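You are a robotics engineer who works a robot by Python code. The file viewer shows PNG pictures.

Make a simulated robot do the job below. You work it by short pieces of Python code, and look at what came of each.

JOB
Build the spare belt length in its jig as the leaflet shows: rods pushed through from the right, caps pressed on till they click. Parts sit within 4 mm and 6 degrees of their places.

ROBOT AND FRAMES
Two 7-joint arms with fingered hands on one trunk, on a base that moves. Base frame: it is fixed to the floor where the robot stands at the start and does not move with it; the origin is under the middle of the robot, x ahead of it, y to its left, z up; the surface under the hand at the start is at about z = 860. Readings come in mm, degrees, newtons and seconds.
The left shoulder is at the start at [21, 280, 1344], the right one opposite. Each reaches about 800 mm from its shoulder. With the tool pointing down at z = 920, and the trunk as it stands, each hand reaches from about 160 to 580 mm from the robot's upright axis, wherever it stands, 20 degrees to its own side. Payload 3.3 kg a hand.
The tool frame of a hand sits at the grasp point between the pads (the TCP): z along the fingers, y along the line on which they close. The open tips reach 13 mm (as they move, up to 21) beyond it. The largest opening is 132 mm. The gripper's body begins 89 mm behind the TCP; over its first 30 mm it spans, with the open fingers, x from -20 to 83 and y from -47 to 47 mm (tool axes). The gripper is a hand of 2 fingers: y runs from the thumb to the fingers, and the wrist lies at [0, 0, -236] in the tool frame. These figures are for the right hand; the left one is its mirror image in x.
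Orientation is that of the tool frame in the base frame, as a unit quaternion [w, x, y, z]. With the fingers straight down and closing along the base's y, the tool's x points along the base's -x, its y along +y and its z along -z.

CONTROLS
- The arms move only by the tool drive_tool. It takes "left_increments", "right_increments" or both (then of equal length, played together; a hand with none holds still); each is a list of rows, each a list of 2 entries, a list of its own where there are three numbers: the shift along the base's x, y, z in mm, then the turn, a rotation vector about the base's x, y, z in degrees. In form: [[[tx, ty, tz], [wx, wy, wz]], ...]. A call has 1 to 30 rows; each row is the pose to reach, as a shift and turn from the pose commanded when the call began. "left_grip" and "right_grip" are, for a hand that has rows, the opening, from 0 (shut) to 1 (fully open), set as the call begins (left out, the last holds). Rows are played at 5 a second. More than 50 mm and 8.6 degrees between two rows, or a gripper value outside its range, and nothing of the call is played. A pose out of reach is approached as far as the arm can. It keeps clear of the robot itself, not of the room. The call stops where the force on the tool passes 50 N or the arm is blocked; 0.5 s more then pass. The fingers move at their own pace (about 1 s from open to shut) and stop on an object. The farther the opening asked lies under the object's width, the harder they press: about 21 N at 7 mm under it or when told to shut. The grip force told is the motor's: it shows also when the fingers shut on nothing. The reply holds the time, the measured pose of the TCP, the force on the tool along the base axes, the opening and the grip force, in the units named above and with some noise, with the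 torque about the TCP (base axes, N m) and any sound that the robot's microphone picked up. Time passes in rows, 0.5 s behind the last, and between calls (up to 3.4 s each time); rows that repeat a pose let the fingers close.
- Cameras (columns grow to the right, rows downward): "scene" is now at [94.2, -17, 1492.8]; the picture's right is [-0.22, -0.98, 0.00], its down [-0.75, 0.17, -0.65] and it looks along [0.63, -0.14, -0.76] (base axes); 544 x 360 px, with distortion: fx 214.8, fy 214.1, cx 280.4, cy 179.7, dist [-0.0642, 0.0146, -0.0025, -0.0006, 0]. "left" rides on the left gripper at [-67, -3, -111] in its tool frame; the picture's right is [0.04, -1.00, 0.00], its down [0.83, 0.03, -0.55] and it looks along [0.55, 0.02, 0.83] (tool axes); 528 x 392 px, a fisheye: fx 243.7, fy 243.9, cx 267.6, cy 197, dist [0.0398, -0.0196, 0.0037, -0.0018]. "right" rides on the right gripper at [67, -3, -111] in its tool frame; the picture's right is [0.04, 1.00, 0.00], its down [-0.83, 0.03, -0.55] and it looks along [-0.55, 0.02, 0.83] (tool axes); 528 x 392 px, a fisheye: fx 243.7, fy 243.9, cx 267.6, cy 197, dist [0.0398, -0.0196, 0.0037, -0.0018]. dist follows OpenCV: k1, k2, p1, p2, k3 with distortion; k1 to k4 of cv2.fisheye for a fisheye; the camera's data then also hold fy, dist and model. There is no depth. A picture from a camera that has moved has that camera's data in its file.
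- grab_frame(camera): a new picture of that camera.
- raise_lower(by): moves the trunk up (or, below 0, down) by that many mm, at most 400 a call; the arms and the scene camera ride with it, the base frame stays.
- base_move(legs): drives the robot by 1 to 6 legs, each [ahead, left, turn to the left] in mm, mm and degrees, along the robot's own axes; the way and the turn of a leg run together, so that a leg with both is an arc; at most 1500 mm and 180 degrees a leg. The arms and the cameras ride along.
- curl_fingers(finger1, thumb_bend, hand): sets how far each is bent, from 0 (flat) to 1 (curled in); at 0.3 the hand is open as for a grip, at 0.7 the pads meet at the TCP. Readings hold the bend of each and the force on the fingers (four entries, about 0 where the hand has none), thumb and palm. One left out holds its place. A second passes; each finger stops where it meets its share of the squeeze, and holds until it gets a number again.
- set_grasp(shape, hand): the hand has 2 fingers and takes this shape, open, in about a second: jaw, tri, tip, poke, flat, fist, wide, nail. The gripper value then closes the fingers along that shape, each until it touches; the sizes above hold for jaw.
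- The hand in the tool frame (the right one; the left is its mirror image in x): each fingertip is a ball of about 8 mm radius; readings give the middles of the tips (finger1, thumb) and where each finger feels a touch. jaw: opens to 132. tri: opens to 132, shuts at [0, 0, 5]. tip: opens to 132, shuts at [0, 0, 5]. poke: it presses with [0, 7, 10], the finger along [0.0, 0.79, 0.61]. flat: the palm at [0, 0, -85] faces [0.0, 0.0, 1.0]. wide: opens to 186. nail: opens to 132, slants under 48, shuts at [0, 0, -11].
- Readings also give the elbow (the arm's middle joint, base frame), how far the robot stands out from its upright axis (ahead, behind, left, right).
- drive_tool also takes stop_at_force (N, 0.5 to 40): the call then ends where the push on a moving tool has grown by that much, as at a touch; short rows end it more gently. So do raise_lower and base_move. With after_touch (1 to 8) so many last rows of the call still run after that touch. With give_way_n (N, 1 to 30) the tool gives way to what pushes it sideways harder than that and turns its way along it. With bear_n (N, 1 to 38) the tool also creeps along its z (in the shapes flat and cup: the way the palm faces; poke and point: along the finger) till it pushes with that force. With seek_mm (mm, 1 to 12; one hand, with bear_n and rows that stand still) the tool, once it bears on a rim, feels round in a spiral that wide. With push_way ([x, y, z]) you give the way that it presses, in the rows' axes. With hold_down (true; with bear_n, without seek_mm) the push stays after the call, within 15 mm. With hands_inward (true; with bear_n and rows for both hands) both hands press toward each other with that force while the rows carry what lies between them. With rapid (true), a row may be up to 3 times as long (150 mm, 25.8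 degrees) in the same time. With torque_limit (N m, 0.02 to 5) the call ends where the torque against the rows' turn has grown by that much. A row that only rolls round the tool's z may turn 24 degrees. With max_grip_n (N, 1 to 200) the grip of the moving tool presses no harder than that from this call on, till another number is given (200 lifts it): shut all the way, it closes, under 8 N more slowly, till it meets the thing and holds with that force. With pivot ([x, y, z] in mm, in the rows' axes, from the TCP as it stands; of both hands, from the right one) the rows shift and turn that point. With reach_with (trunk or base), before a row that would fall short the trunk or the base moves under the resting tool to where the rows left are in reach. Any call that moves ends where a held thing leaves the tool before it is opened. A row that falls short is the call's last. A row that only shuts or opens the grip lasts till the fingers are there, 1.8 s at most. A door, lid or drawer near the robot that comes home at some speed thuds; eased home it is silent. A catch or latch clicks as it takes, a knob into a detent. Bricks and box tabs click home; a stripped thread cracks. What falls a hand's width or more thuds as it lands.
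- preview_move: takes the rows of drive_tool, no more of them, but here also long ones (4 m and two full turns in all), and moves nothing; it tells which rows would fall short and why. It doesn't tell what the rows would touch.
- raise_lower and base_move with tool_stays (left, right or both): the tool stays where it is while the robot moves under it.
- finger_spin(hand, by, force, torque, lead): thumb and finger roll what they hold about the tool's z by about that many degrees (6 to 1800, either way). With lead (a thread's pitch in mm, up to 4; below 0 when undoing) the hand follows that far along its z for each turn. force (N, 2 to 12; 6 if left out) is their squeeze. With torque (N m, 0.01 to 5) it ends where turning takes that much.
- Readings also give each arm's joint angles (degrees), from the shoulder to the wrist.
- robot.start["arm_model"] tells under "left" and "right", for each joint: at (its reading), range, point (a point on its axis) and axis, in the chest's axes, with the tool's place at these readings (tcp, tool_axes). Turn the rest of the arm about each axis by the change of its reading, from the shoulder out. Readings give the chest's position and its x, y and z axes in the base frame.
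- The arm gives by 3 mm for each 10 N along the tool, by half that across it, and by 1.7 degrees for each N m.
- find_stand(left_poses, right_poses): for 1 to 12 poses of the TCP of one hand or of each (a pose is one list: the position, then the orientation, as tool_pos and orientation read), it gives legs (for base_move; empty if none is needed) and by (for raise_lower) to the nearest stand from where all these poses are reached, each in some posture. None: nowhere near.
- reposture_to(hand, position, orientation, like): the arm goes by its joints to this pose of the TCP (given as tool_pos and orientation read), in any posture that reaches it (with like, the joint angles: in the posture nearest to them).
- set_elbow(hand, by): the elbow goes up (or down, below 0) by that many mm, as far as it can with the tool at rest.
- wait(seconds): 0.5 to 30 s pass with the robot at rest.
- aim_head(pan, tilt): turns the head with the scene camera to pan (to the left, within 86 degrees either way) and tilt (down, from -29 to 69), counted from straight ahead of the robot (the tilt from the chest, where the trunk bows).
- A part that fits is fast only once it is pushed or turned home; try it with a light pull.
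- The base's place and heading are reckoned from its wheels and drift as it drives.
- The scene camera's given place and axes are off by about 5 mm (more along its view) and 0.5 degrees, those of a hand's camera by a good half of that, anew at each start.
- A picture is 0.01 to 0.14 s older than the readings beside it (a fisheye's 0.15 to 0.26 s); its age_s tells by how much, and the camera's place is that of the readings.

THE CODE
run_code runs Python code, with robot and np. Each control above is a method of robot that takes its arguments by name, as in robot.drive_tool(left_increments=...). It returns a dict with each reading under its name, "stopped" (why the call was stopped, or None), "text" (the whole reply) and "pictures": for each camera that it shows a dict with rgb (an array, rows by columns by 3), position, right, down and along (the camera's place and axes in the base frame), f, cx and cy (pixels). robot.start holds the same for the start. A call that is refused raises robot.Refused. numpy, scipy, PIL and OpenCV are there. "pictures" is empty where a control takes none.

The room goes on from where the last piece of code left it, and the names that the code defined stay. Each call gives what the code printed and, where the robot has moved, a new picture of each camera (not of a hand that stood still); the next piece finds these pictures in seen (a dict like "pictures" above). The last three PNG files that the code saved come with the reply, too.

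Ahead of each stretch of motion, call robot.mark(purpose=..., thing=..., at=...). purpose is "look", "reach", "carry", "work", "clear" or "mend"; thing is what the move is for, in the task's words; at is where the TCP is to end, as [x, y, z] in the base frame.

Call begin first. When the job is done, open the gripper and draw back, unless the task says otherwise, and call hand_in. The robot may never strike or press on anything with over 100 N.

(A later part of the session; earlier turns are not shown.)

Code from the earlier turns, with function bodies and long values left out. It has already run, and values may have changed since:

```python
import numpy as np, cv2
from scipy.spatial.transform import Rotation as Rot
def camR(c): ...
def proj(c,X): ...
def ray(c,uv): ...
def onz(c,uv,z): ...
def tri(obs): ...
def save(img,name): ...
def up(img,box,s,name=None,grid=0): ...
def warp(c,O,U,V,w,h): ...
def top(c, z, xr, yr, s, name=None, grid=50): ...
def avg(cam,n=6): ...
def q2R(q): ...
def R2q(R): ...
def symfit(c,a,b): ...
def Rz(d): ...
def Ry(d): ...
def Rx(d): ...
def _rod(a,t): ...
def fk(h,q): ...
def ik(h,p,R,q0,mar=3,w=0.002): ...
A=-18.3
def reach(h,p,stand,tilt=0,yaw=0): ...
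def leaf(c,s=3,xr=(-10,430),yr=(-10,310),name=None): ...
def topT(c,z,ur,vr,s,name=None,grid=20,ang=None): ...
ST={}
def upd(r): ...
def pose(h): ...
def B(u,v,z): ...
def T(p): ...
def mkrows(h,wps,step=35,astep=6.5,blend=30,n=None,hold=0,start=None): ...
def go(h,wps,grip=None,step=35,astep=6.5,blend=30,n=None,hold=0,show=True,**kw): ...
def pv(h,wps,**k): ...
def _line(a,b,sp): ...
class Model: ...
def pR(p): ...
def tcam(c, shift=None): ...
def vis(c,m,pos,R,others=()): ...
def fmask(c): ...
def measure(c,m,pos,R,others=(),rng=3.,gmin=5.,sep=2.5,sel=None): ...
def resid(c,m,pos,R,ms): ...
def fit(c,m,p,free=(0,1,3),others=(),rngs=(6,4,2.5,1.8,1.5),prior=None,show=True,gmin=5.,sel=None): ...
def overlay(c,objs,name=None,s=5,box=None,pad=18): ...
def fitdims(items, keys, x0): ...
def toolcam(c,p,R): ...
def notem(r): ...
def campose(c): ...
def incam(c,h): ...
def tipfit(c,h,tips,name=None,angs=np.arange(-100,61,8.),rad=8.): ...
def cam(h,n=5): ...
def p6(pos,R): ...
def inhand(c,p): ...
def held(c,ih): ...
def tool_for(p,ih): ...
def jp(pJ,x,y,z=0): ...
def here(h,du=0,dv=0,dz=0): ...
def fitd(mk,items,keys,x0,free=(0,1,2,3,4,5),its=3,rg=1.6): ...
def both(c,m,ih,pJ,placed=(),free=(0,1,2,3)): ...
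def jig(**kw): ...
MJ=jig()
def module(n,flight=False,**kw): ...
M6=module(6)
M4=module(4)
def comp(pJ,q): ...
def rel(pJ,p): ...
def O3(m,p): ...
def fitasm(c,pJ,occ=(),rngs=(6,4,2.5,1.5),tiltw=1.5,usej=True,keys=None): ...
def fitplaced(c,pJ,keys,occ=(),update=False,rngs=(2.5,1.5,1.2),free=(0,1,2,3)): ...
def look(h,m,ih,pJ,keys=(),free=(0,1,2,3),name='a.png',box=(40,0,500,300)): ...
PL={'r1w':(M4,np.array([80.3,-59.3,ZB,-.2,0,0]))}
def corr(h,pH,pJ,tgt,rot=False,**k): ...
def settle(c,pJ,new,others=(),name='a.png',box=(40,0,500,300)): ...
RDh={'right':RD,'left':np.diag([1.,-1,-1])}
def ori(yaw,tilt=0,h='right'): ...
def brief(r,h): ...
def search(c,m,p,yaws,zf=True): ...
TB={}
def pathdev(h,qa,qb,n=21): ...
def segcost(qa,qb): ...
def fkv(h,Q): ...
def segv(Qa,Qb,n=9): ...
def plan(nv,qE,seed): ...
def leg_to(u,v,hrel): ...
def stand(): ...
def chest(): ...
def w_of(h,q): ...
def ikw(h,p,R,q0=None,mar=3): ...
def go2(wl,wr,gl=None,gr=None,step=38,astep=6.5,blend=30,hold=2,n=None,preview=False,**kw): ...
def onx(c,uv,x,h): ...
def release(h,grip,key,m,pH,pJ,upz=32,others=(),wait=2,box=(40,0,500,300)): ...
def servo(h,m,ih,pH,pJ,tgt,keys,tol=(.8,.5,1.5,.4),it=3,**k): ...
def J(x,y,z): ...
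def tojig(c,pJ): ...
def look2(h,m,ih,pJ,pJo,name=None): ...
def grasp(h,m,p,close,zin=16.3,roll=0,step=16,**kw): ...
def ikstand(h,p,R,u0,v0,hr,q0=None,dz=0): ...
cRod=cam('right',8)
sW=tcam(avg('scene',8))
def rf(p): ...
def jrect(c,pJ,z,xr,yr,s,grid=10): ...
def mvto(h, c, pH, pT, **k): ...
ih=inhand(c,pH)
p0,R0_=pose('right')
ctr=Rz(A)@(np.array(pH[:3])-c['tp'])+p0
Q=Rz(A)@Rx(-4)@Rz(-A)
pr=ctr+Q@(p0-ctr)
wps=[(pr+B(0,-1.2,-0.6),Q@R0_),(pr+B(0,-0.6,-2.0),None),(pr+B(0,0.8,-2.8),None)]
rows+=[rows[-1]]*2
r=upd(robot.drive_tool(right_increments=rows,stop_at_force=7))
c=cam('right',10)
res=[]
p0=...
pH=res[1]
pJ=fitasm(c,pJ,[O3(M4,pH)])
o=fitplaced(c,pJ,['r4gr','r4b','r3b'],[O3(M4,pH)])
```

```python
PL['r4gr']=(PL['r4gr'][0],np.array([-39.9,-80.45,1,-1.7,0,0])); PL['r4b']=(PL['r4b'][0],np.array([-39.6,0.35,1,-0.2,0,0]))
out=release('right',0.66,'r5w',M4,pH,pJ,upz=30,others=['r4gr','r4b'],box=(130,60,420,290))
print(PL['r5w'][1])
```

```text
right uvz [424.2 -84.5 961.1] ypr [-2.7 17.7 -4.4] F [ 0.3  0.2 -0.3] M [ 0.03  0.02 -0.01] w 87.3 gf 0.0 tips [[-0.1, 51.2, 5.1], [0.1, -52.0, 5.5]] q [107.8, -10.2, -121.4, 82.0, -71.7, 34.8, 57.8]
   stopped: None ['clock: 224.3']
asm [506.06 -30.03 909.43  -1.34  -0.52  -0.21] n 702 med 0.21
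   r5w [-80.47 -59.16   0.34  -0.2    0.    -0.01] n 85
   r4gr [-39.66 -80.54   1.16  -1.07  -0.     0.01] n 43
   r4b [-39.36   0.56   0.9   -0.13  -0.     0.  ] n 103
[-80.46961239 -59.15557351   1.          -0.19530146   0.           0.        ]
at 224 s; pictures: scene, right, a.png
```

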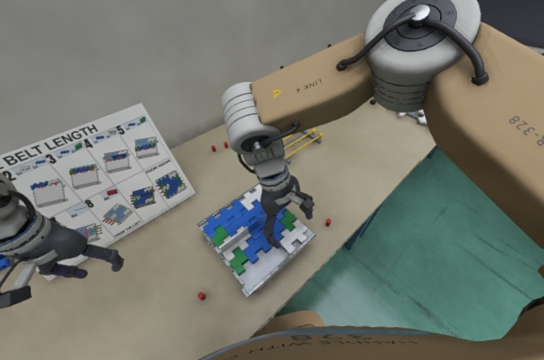

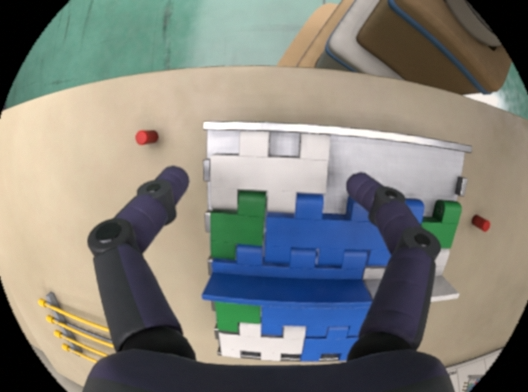

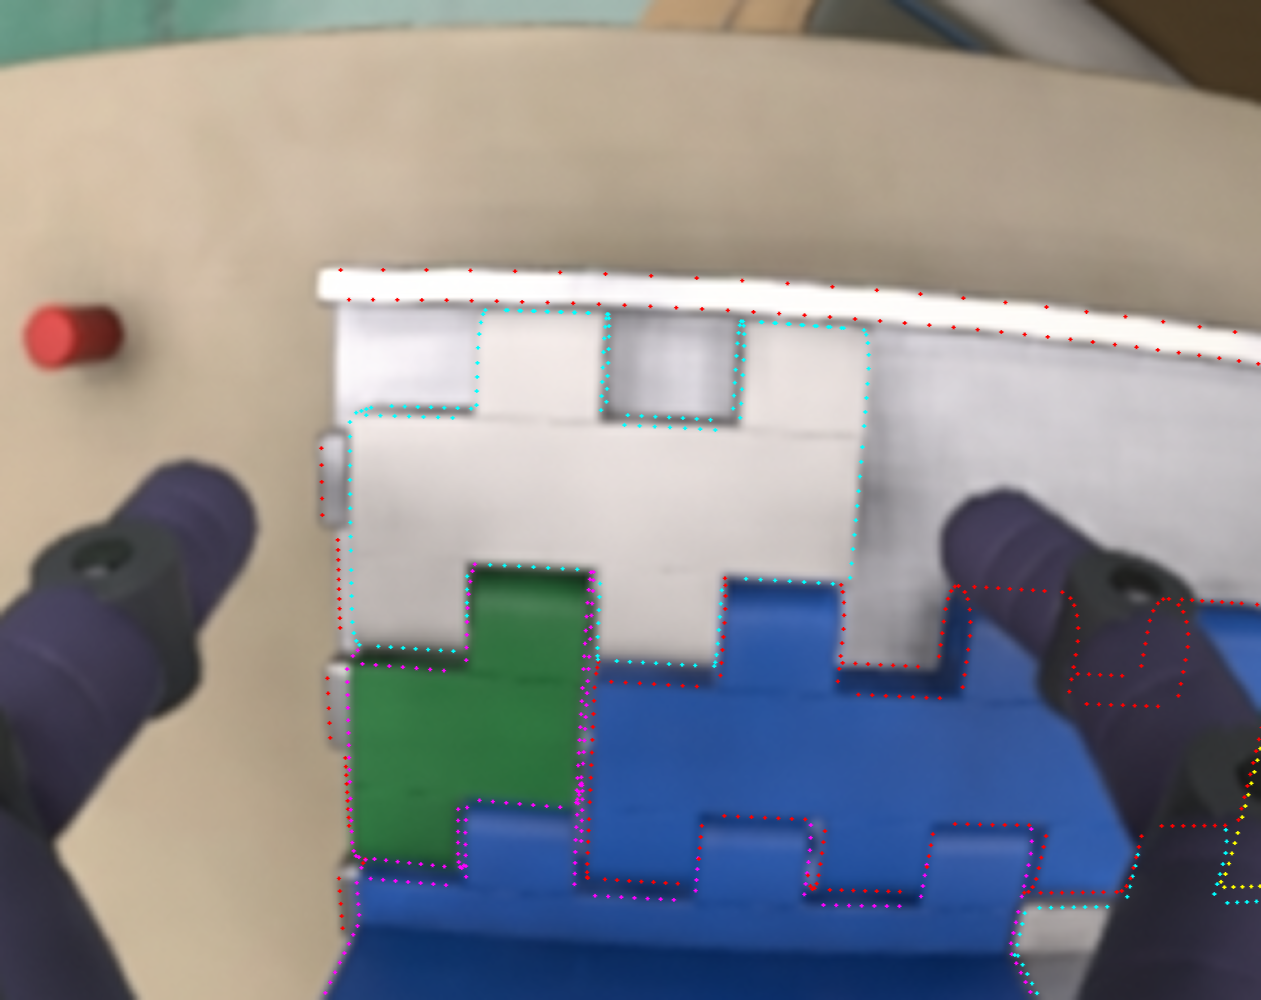

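```python
PL['r4gr']=(PL['r4gr'][0],np.array([-39.7,-80.5,1,-1.2,0,0])); PL['r4b']=(PL['r4b'][0],np.array([-39.5,0.5,1,-0.15,0,0]))
cLD=cam('left',12)
pB=fit(cLD,M6,np.array(TB['bD']),free=(0,1,3),rngs=(6,4,2.5,1.5))
overlay(cLD,[(M6,pB)],'a.png',box=(420,150,528,300),s=7)
up(cLD['rgb'],(380,140,528,392),4,'b.png',grid=20)
up(sW['rgb'],(180,50,260,170),8,'c.png',grid=10)
```

```text
fit [963.9  528.51 860.   -93.69   0.     0.  ] n 228 med|r| 0.19 in 0.8
at 224 s; pictures: a.png, b.png, c.png
```

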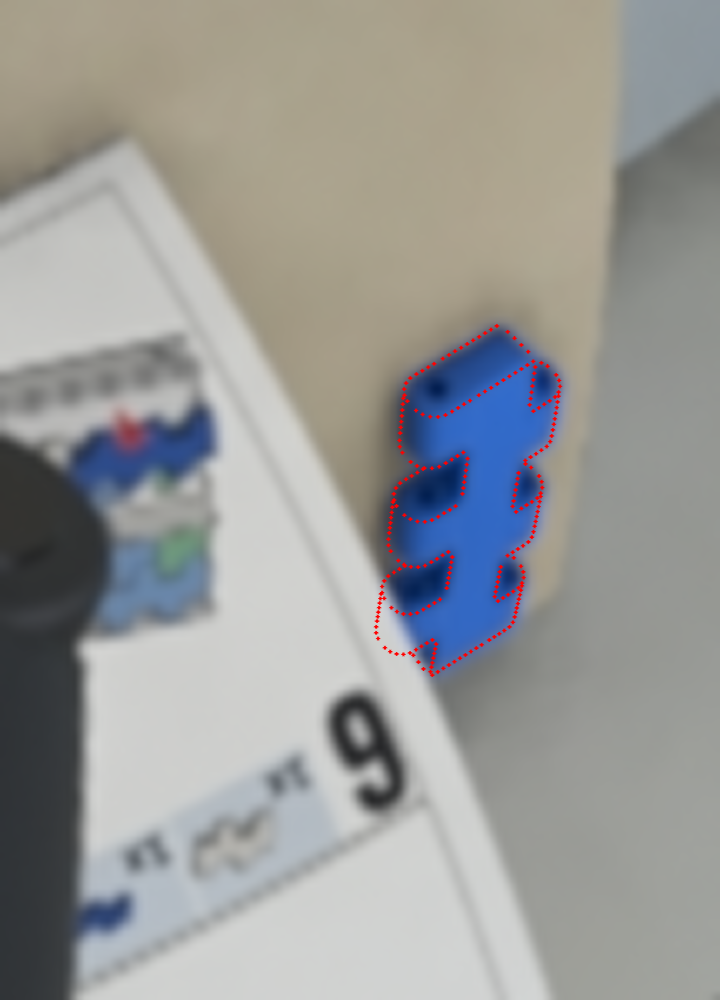

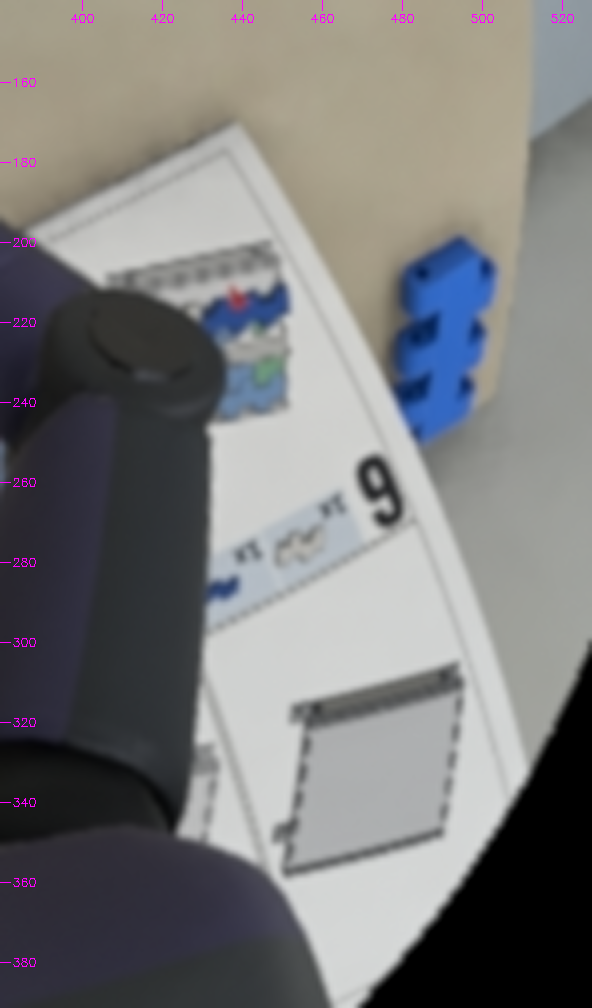

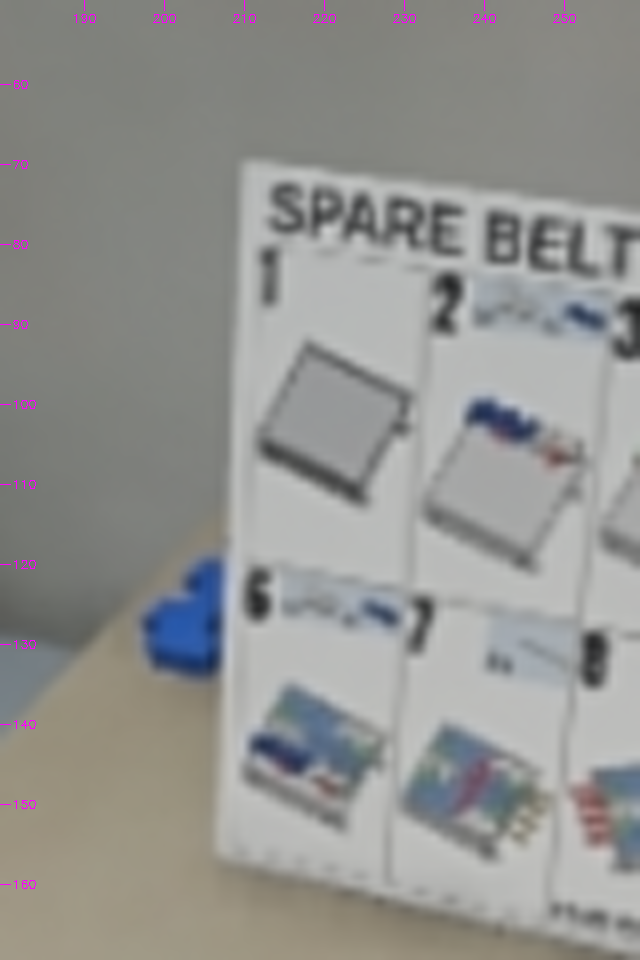

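```python
print(onz(cLD,(439,170),861), onz(cLD,(511,175),860), onz(cLD,(503,238),860))
for uv in ((465,215),(486,255),(510,330)):
    r_=ray(cLD,uv)[0]; o=cLD['position']; n=np.array([-np.cos(np.radians(27)),0,np.sin(np.radians(27))]); P0=onz(cLD,(439,170),861)
    print((o+r_*((P0-o)@n)/(r_@n)).round(0))
gp=np.array(pB[:3])+pR(pB)@np.array([8.3,-52,9.5]); yawB=pB[3]+90
RB=ori(yawB,32,'left'); tz=T(RB[:,2]); tcpB=gp-5*tz; print(gp,tcpB)
preB=tcpB-tz*48+np.array([0,3,0])
wl=[(B(650,440,1000),ori(-15,12,'left')),(B(760,535,985),ori(yawB,28,'left')),(B(*preB),RB)]
Es=np.array([195.,-110.,10.]); s0=stand()
prf=Rz(-Es[2])@(np.array([670,-410,0])-np.array([Es[0],Es[1],0])); pn=Rz(s0[2])@prf+np.array([s0[0],s0[1],0]); print(pn)
wr=[(here('right',-6,-25,25),None),(B(pn[0],pn[1],965),ori(89-Es[2]+s0[2],0,'right'))]
print(go2(wl,wr,preview=True))
print(pv('left',wl+[(B(*tcpB),RB)]))
```

```text
[779.71038095 433.91090337 861.        ] [877.17734147 586.71109116 860.        ] [1054.19146518  584.80929419  860.        ]
[812. 431. 924.]
[838. 431. 975.]
[ 883.  425. 1063.]
[911.47581896 523.57135775 869.5       ] [908.83172016 523.7419514  873.74024048]
[ 358.76934191 -370.04091284    0.        ]
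left hand would fall short: row 5, 6, 7, 8, 9, 10, 11, 12 (row 5: joint 3, 5 at its end (1 is at the shoulder); short by 24.0 mm and 3.0 degrees; another posture of the arm reaches the last pose; with reach_with the robot looks for a place from which the rows are in reach)
left fingertips at the last pose, as now bent (base frame): [[995.0, 195.0, 910.0], [1019.0, 254.0, 910.0]]
right fingertips at the last pose, as now bent (base frame): [[198.0, -419.0, 960.0], [249.0, -509.0, 960.0]]
False
left hand would fall short: row 5, 6, 7, 8, 9, 10, 11, 12, 13 (row 5: joint 3, 5 at its end (1 is at the shoulder); short by 17.0 mm and 2.0 degrees; another posture of the arm reaches the last pose; with reach_with the robot looks for a place from which the rows are in reach)
left fingertips at the last pose, as now bent (base frame): [[1018.0, 183.0, 870.0], [1042.0, 242.0, 870.0]]
{'stopped': None, 'text': 'left hand would fall short: row 5, 6, 7, 8, 9, 10, 11, 12, 13 (row 5: joint 3, 5 at its end (1 is at the shoulder); short by 17.0 mm and 2.0 degrees; another posture of the arm reaches the last pose; with reach_with the robot looks for a place from which the rows are in reach)\nleft fingertips at the last pose, as now bent (base frame): [[1018.0, 183.0, 870.0], [1042.0, 242.0, 870.0]]', 'left hand would fall short': 'row 5, 6, 7, 8, 9, 10, 11, 12, 13 (row 5: joint 3, 5 at its end (1 is at the shoulder); short by 17.0 mm and 2.0 degrees; another posture of the arm reaches the last pose; with reach_with the robot looks for a place from which the rows are in reach)', 'left fingertips at the last pose, as now bent (base frame)': [[1018.0, 183.0, 870.0], [1042.0, 242.0, 870.0]], 'pictures': {}}
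at 224 s; pictures: scene
```

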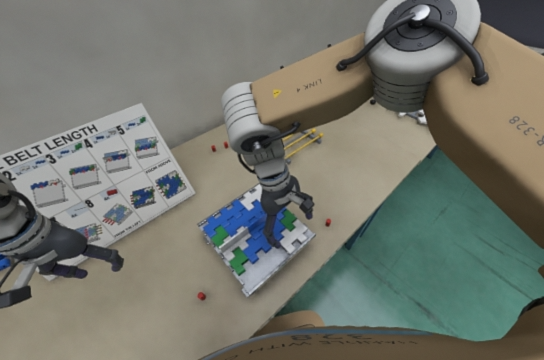

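```python
def short(h,wps,**k):
    t=robot.preview_move(**{h+'_increments':mkrows(h,wps,**k)})['text'].split('\n')[0]; return t[:150]
cands={
 'a':[(B(740,400,990),ori(-20,0,'left')),(B(790,520,960),ori(yawB,10,'left')),(B(*preB),RB)],
 'b':[(B(720,400,960),ori(-20,0,'left')),(B(760,520,925),ori(yawB,5,'left')),(B(*preB),RB)],
 'c':[(B(720,420,940),ori(-20,0,'left')),(B(770,525,915),ori(yawB,0,'left')),(B(*preB),RB)],
 'd':[(B(700,420,930),ori(-20,-5,'left')),(B(760,525,915),ori(yawB,0,'left')),(B(*preB),RB)],
}
for k,w in cands.items(): print(k,short('left',w+[(B(*tcpB),RB)]))
for tl in (25,28,32,36,40):
    R=ori(yawB,tl,'left'); q,e=ikw('left',B(*tcpB),R,np.array([93.7,70.4,-138,66.9,-22.7,0,36])); print(tl,q.round(0),round(e,2))
```

```text
a every row is in reach
b every row is in reach
c every row is in reach
d every row is in reach
25 [  95.   66. -139.   62.  -28.    7.   35.] 0.0
28 [  95.   69. -138.   66.  -25.    3.   35.] 0.0
32 [  95.   72. -138.   70.  -21.   -3.   34.] 0.0
36 [  93.   74. -138.   74.  -16.   -8.   33.] 0.0
40 [  92.   76. -139.   77.  -10.  -12.   32.] 0.0
at 224 s; pictures: scene
```

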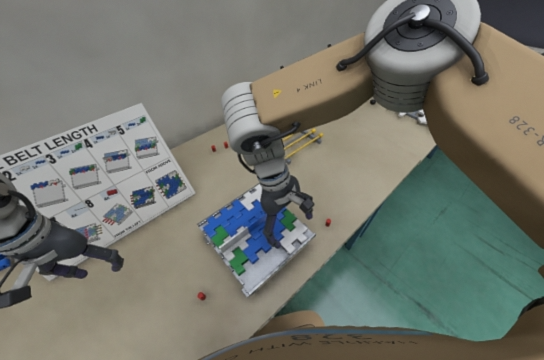

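```python
RB=ori(yawB,28,'left'); tz=T(RB[:,2]); tcpB=gp-5*tz; preB=tcpB-tz*48+np.array([0,3,0])
wl=[(B(725,400,985),ori(-20,0,'left')),(B(775,525,950),ori(yawB,7,'left')),(B(*preB),RB)]
ok=go2(wl,wr,preview=True)
if ok:
    robot.mark(purpose='reach',thing='flat blue belt module',at=[float(x) for x in B(*tcpB)])
    r=go2(wl,wr,gl=0.45,gr=0.17,hold=3)
    c=cam('left'); pB=fit(c,M6,pB,free=(0,1,2,3),rngs=(10,6,4,2.5,1.5))
    overlay(c,[(M6,pB)],'a.png',box=(150,80,400,280),s=5)
```

```text
every row is in reach
left fingertips at the last pose, as now bent (base frame): [[998.0, 194.0, 912.0], [1022.0, 253.0, 912.0]]
right fingertips at the last pose, as now bent (base frame): [[198.0, -419.0, 960.0], [249.0, -509.0, 960.0]]
left uvz [886.6 530.2 912.5] ypr [ -3.3 -27.8   0. ] F [0.3 0.3 0.2] M [ 0.03 -0.02 -0.05] w 59.2 gf 0.1 tips [[0.1, 36.9, 4.9], [0.5, -38.0, 5.3]] q [100.5, 80.7, -124.8, 77.9, -40.5, -5.8, 26.0]
right uvz [ 357.9 -372.3  965.5] ypr [47.7  0.3 -0.3] F [ 0.1 -0.1  0.2] M [ 0.02  0.01 -0.04] w 21.2 gf 0.0 tips [[0.0, 18.8, 6.1], [-1.1, -18.9, 4.7]] q [112.0, 43.5, -127.1, 91.6, -67.5, 14.4, -32.8]
   stopped: None ['clock: 227.6']
fit [959.66 528.99 857.76 -93.72   0.     0.  ] n 239 med|r| 0.19 in 0.83
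at 228 s; pictures: scene, right, left, a.png
```

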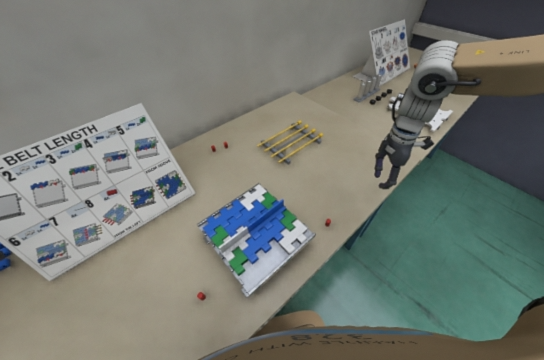

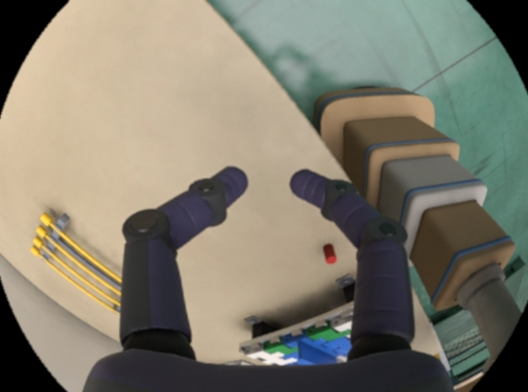

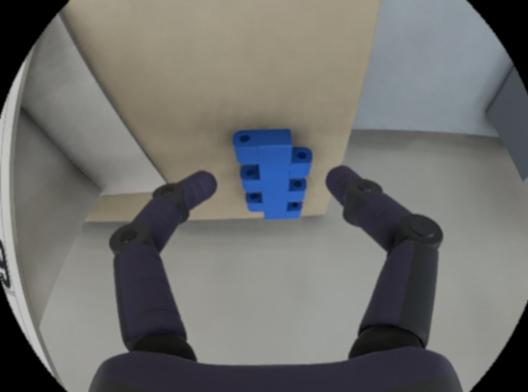

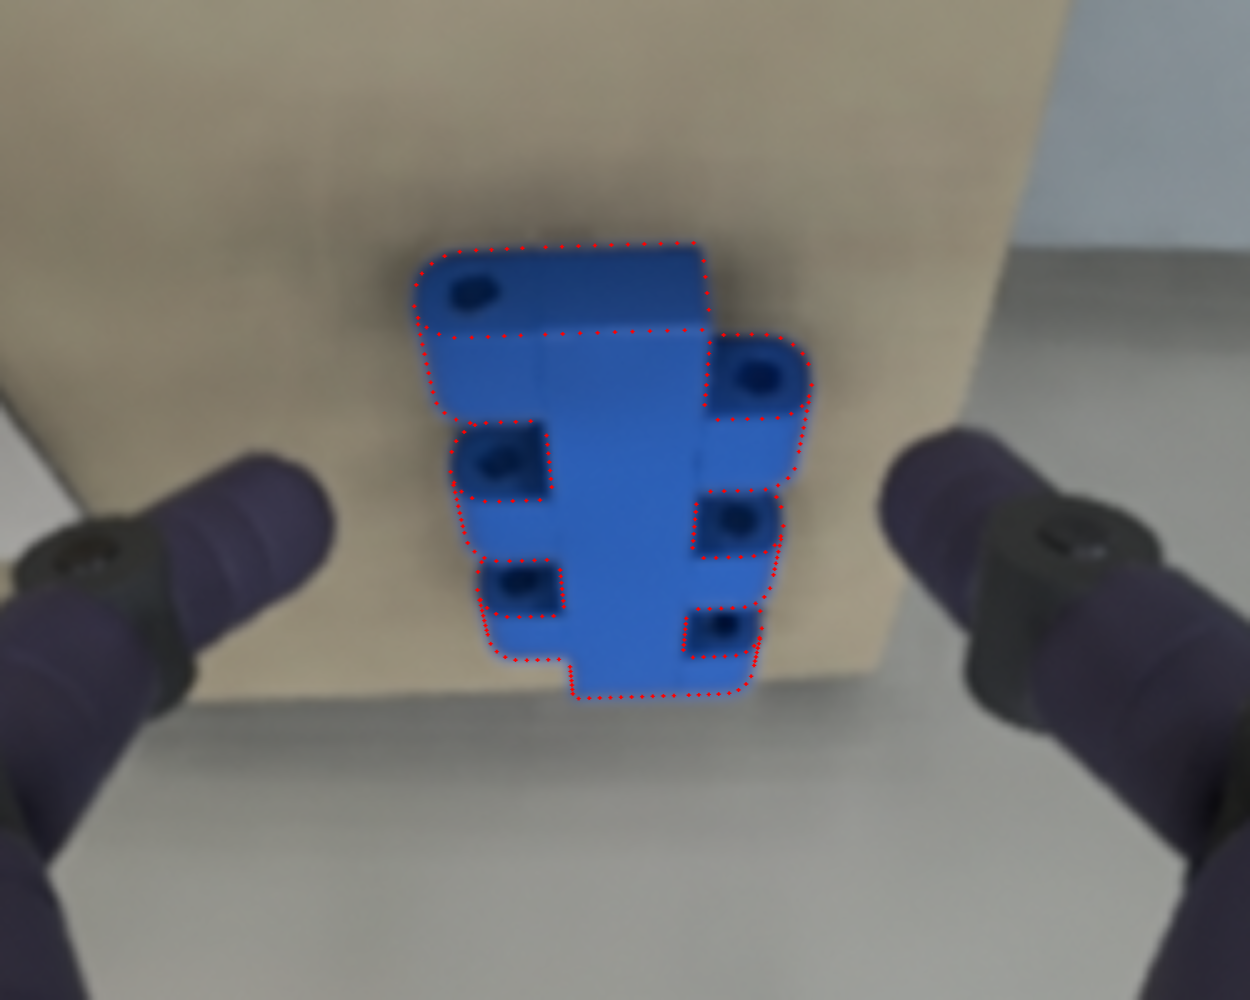

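```python
gp=np.array(pB[:3])+pR(pB)@np.array([8.3,-51.0,9.6]); yawB=pB[3]+90
RB=ori(yawB,28,'left'); tz=T(RB[:,2]); tcpB=gp-5*tz; print(tcpB)
r=go('left',[(B(*tcpB),RB)],step=16,hold=2,stop_at_force=5)
c=cam('left'); pB=fit(c,M6,pB,free=(0,1,2,3),rngs=(3,2,1.5))
tips=c['tp']+np.array(ST['left_fingertips'])@c['tR'].T; print(((tips-pB[:3])@pR(pB)).round(1))
overlay(c,[(M6,pB)],'a.png',box=(150,100,400,320),s=5)
```

```text
[905.8837996  524.17267372 871.77285271]
left uvz [905.6 523.4 875.2] ypr [ -3.9 -27.8  -0.1] F [-0.1 -0.2  0.4] M [-0.07 -0.    0.  ] w 59.2 gf 0.0 tips [[0.1, 36.9, 4.9], [0.5, -38.0, 5.3]] q [87.9, 73.5, -121.9, 68.0, -32.1, -1.1, 27.7]
   stopped: None ['clock: 230.0']
fit [959.71 528.98 860.96 -93.84   0.     0.  ] n 214 med|r| 0.24 in 0.8
[[ 46.1 -51.2  10. ]
 [-28.8 -50.6   9.7]]
at 230 s; pictures: scene, left, a.png
```

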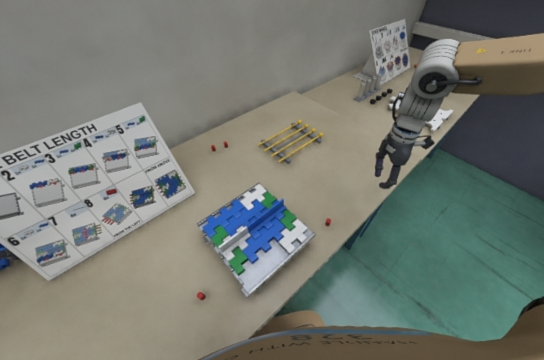

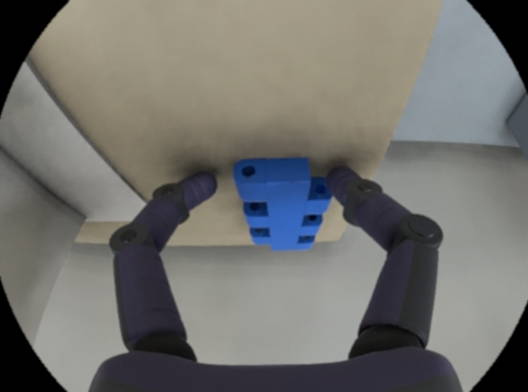

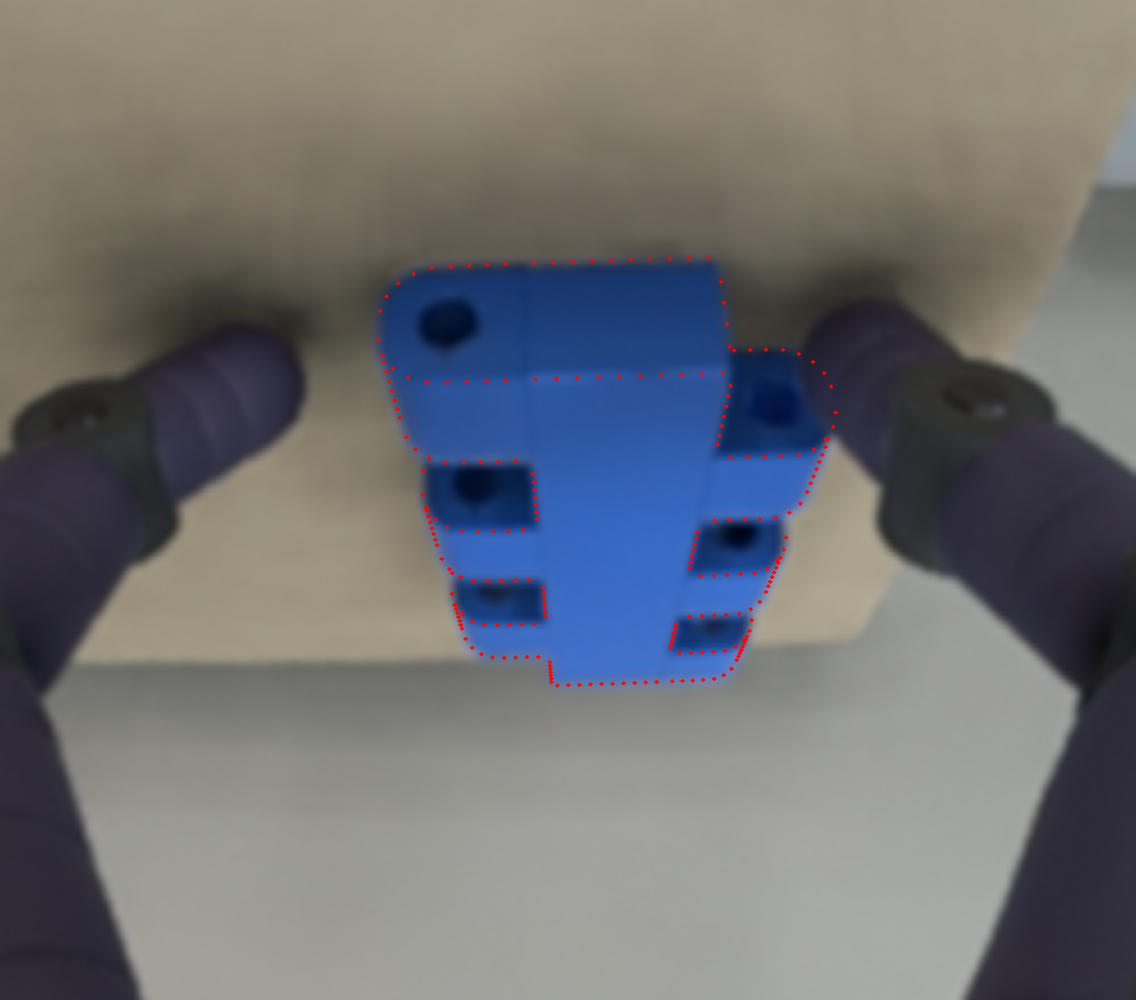

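```python
r=go('left',[(here('left'),None)],grip=0.2,n=1,hold=3)
bc=T(pose('left')[0]+pose('left')[1][:,2]*5); print(bc)
def ballpose(b,R): return (B(*b)-5*R[:,2],R)
for end in ([700,508],[720,508]):
    wps=[ballpose(bc+[-25,-1,3],ori(yawB,27,'left')),ballpose(np.r_[end,bc[2]+2],ori(yawB,0,'left'))]
    ctr=np.array([end[0]+52,end[1]+5])
    nxt=[(wps[-1][0]+B(0,0,35),None),(B(ctr[0],ctr[1],912),Rz(A+yawB-89.9)@Rx(-3)@RDh['left']),(B(ctr[0],ctr[1],877),None)]
    print(end,short('left',wps+nxt))
```

```text
left uvz [905.7 523.5 875.3] ypr [ -3.9 -27.8  -0.1] F [ 0.1 -0.1  0.8] M [-0.01 -0.   -0.01] w 35.8 gf 4.7 tips [[-0.1, 25.4, 5.0], [0.1, -26.2, 6.0]] q [88.0, 73.5, -121.9, 68.0, -32.1, -1.1, 27.7]
   stopped: None ['clock: 231.5']
[908.07029912 523.30484815 870.87842357]
[700, 508] every row is in reach
[720, 508] every row is in reach
at 232 s; pictures: scene, left
```

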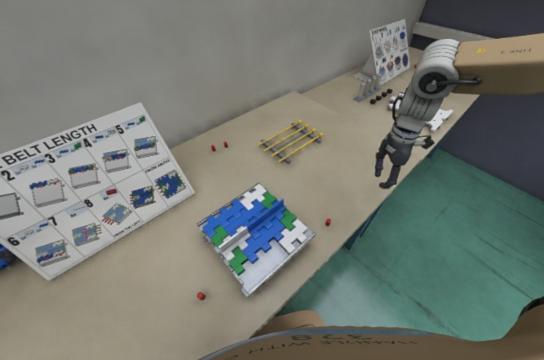

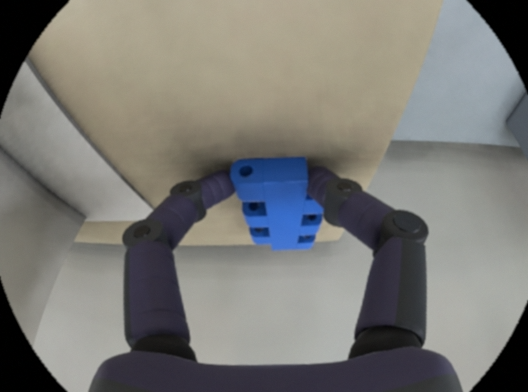

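```python
wps=[ballpose(bc+[-25,-1,3],ori(yawB,27,'left')),ballpose(np.r_[700,508,bc[2]+2],ori(yawB,0,'left'))]
robot.mark(purpose='carry',thing='flat blue belt module',at=[float(x) for x in wps[-1][0]])
r=go('left',wps,step=28,hold=2,blend=15)
c=cam('left'); p0=np.array([752,513,861,yawB-90,0,0.])
pB=fit(c,M6,p0,free=(0,1,2,3,5),rngs=(8,5,3,2,1.5))
tips=c['tp']+np.array(ST['left_fingertips'])@c['tR'].T; print(((tips-pB[:3])@pR(pB)).round(1))
overlay(c,[(M6,pB)],'a.png',box=(150,100,400,350),s=4)
```

```text
left uvz [698.7 506.2 878. ] ypr [-3.7 -0.5 -0.1] F [-0.2 -0.2  0. ] M [ 0.03 -0.04  0.01] w 35.3 gf 4.6 tips [[-0.1, 25.4, 5.0], [-0.1, -24.6, 4.8]] q [94.6, 86.8, -115.1, 99.7, -68.6, -3.5, 39.6]
   stopped: None ['clock: 233.8']
fit [750.43 511.09 860.85 -93.16   0.    -1.76] n 212 med|r| 0.22 in 0.85
[[ 33.2 -52.   10.6]
 [-16.8 -51.6  10.7]]
at 234 s; pictures: scene, left, a.png
```

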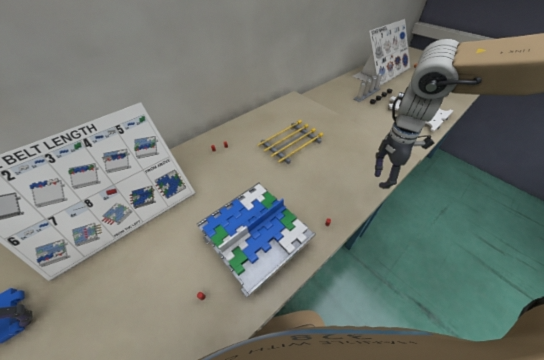

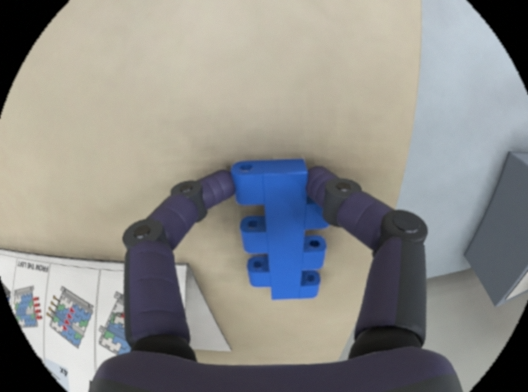

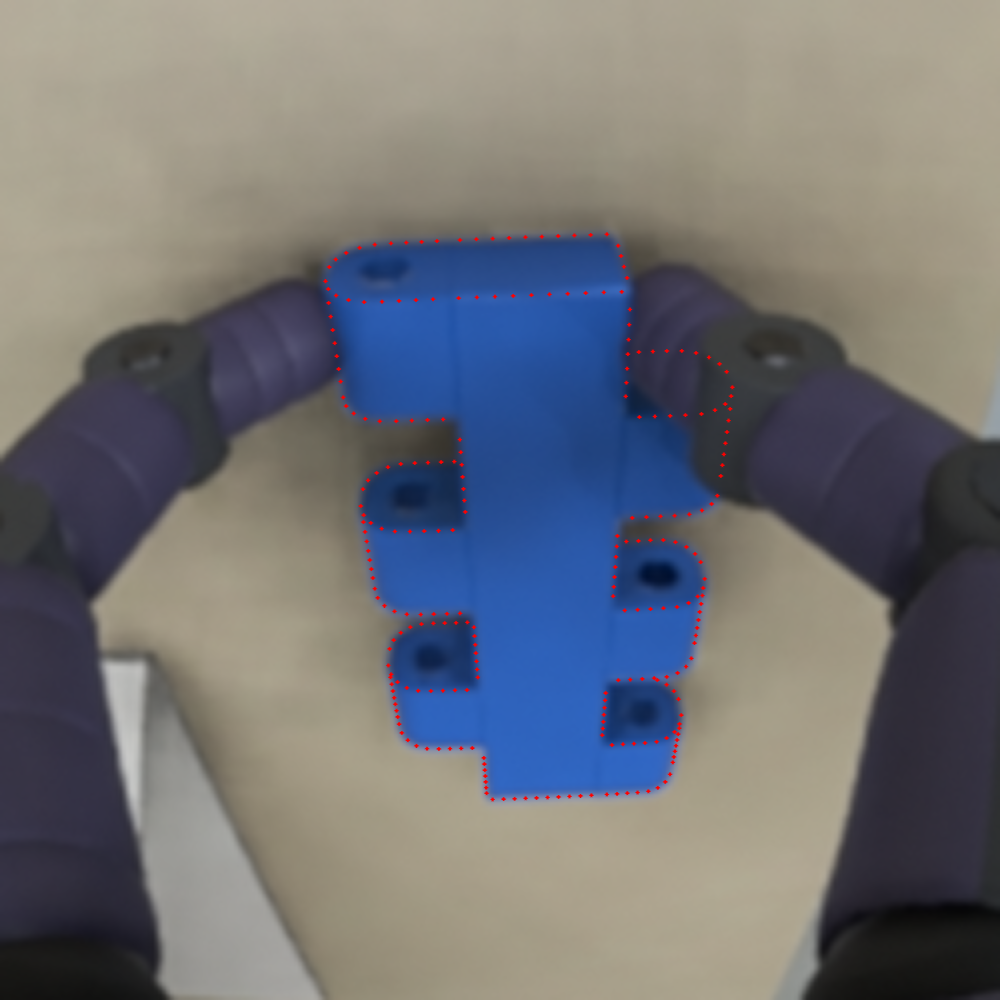

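```python
pB[5]=0; pB[2]=859.5
robot.mark(purpose='reach',thing='flat blue belt module',at=[float(x) for x in B(pB[0],pB[1],876)])
Rg=Rz(A+pB[3])@Rx(-2)@RDh['left']
wps=[(here('left',0,0,0.5),None),(here('left',2,0,24),None),(B(pB[0],pB[1],906),Rg)]
rows=[[[0,0,0],[0,0,0]]]+mkrows('left',wps[1:],step=20,astep=8,blend=8,hold=2)
r=upd(robot.drive_tool(left_increments=rows,left_grip=1.0)); brief(r,'left')
c=cam('left'); pB=fit(c,M6,pB,free=(0,1,2,3),rngs=(6,4,2.5,1.5))
overlay(c,[(M6,pB)],'a.png',box=(120,80,420,260),s=4)
```

```text
left uvz [751.6 513.1 907.6] ypr [-93.3  -0.1  -2.1] F [ 0.1  0.2 -0.1] M [-0.01  0.01  0.04] w 131.6 gf 0.0 tips [[-0.2, 73.9, 4.8], [-0.3, -74.9, 4.8]] q [97.6, 77.1, -115.0, 80.0, -74.1, 5.7, -59.0]
   stopped: None ['clock: 238.6']
fit [750.4  511.6  861.12 -93.48   0.     0.  ] n 244 med|r| 0.24 in 0.84
at 239 s; pictures: scene, left, a.png
```

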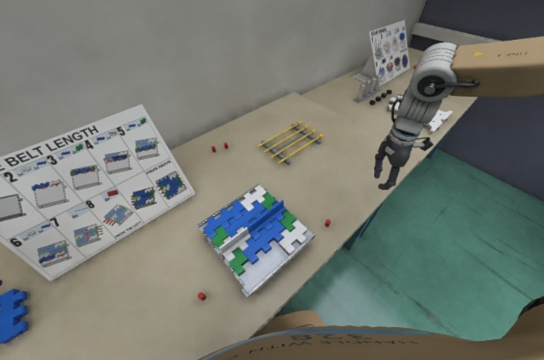

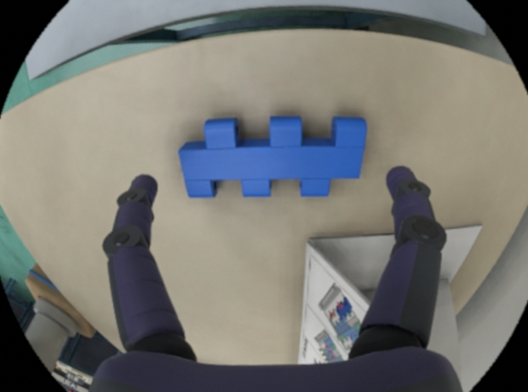

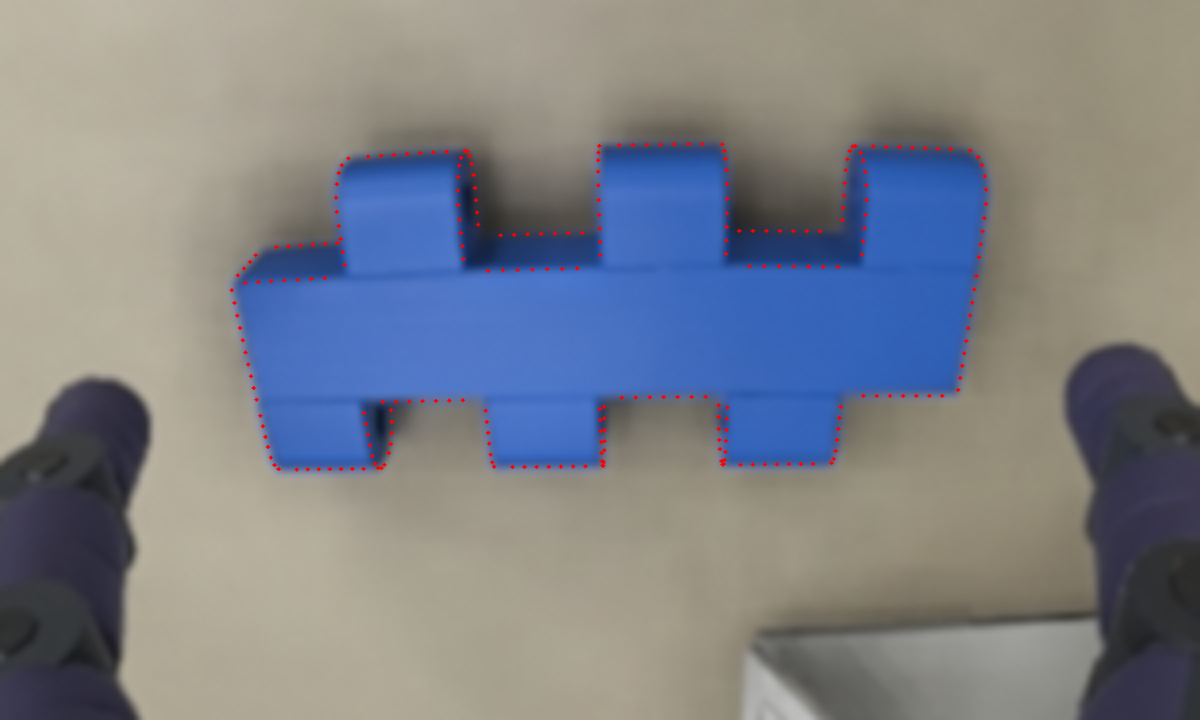

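```python
out=grasp('left',M6,pB,0.78,zin=16.4,roll=-2); ih=out[0]; ihB=ih
```

```text
left uvz [748.7 511.3 875.7] ypr [-93.6   0.2  -1.7] F [-0.  -0.2 -0. ] M [-0.03  0.   -0.02] w 131.6 gf 0.1 tips [[-0.2, 73.9, 4.8], [-0.3, -74.9, 4.8]] q [92.0, 75.8, -116.0, 79.2, -67.1, 5.5, -58.4]
   stopped: None ['clock: 239.7']
fit [749.25 510.72 859.8  -93.27   0.     0.  ] n 241 med|r| 0.32 in 0.73
left to go [ 0.55 -0.63  0.5 ]
left uvz [749.7 511.1 876.5] ypr [-93.6   0.1  -1.7] F [-0.2 -0.1  0.3] M [-0.02 -0.02 -0.01] w 116.7 gf 9.9 tips [[-0.3, 65.1, 5.7], [0.3, -65.6, 5.7]] q [92.0, 75.8, -115.9, 79.4, -67.3, 5.4, -58.2]
   stopped: None ['clock: 241.1']
fit [749.93 510.62 860.62 -93.14   0.     0.  ] n 227 med|r| 0.34 in 0.75
inhand [ 0.45 -0.7  15.87]
at 241 s; pictures: scene, left
```

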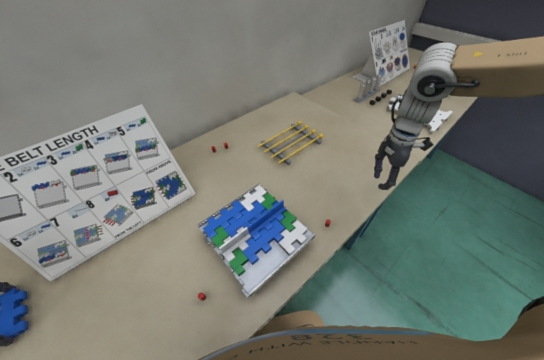

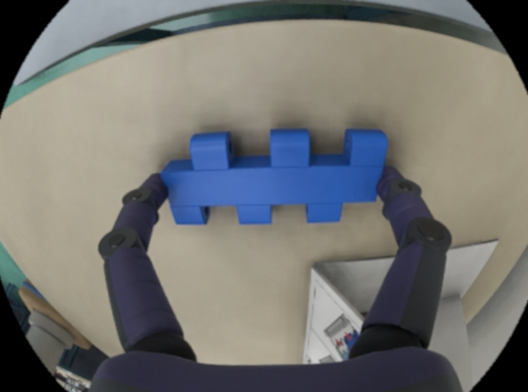

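```python
def yel(img):
    im=np.asarray(img,np.float32); return ((im[...,0]+im[...,1])/2-im[...,2])/(im.sum(2)/3+10)
for z in (876,879,882):
    pass
im=topT(cRod,879,(640,830),(-530,-240),4.5,'a.png',grid=20)
im=topT(sW,879,(640,830),(-530,-240),4.5,'b.png',grid=20)
up(cRod['rgb'],(105,85,205,205),10,'c.png',grid=10)
```

```text
at 241 s; pictures: a.png, b.png, c.png
```

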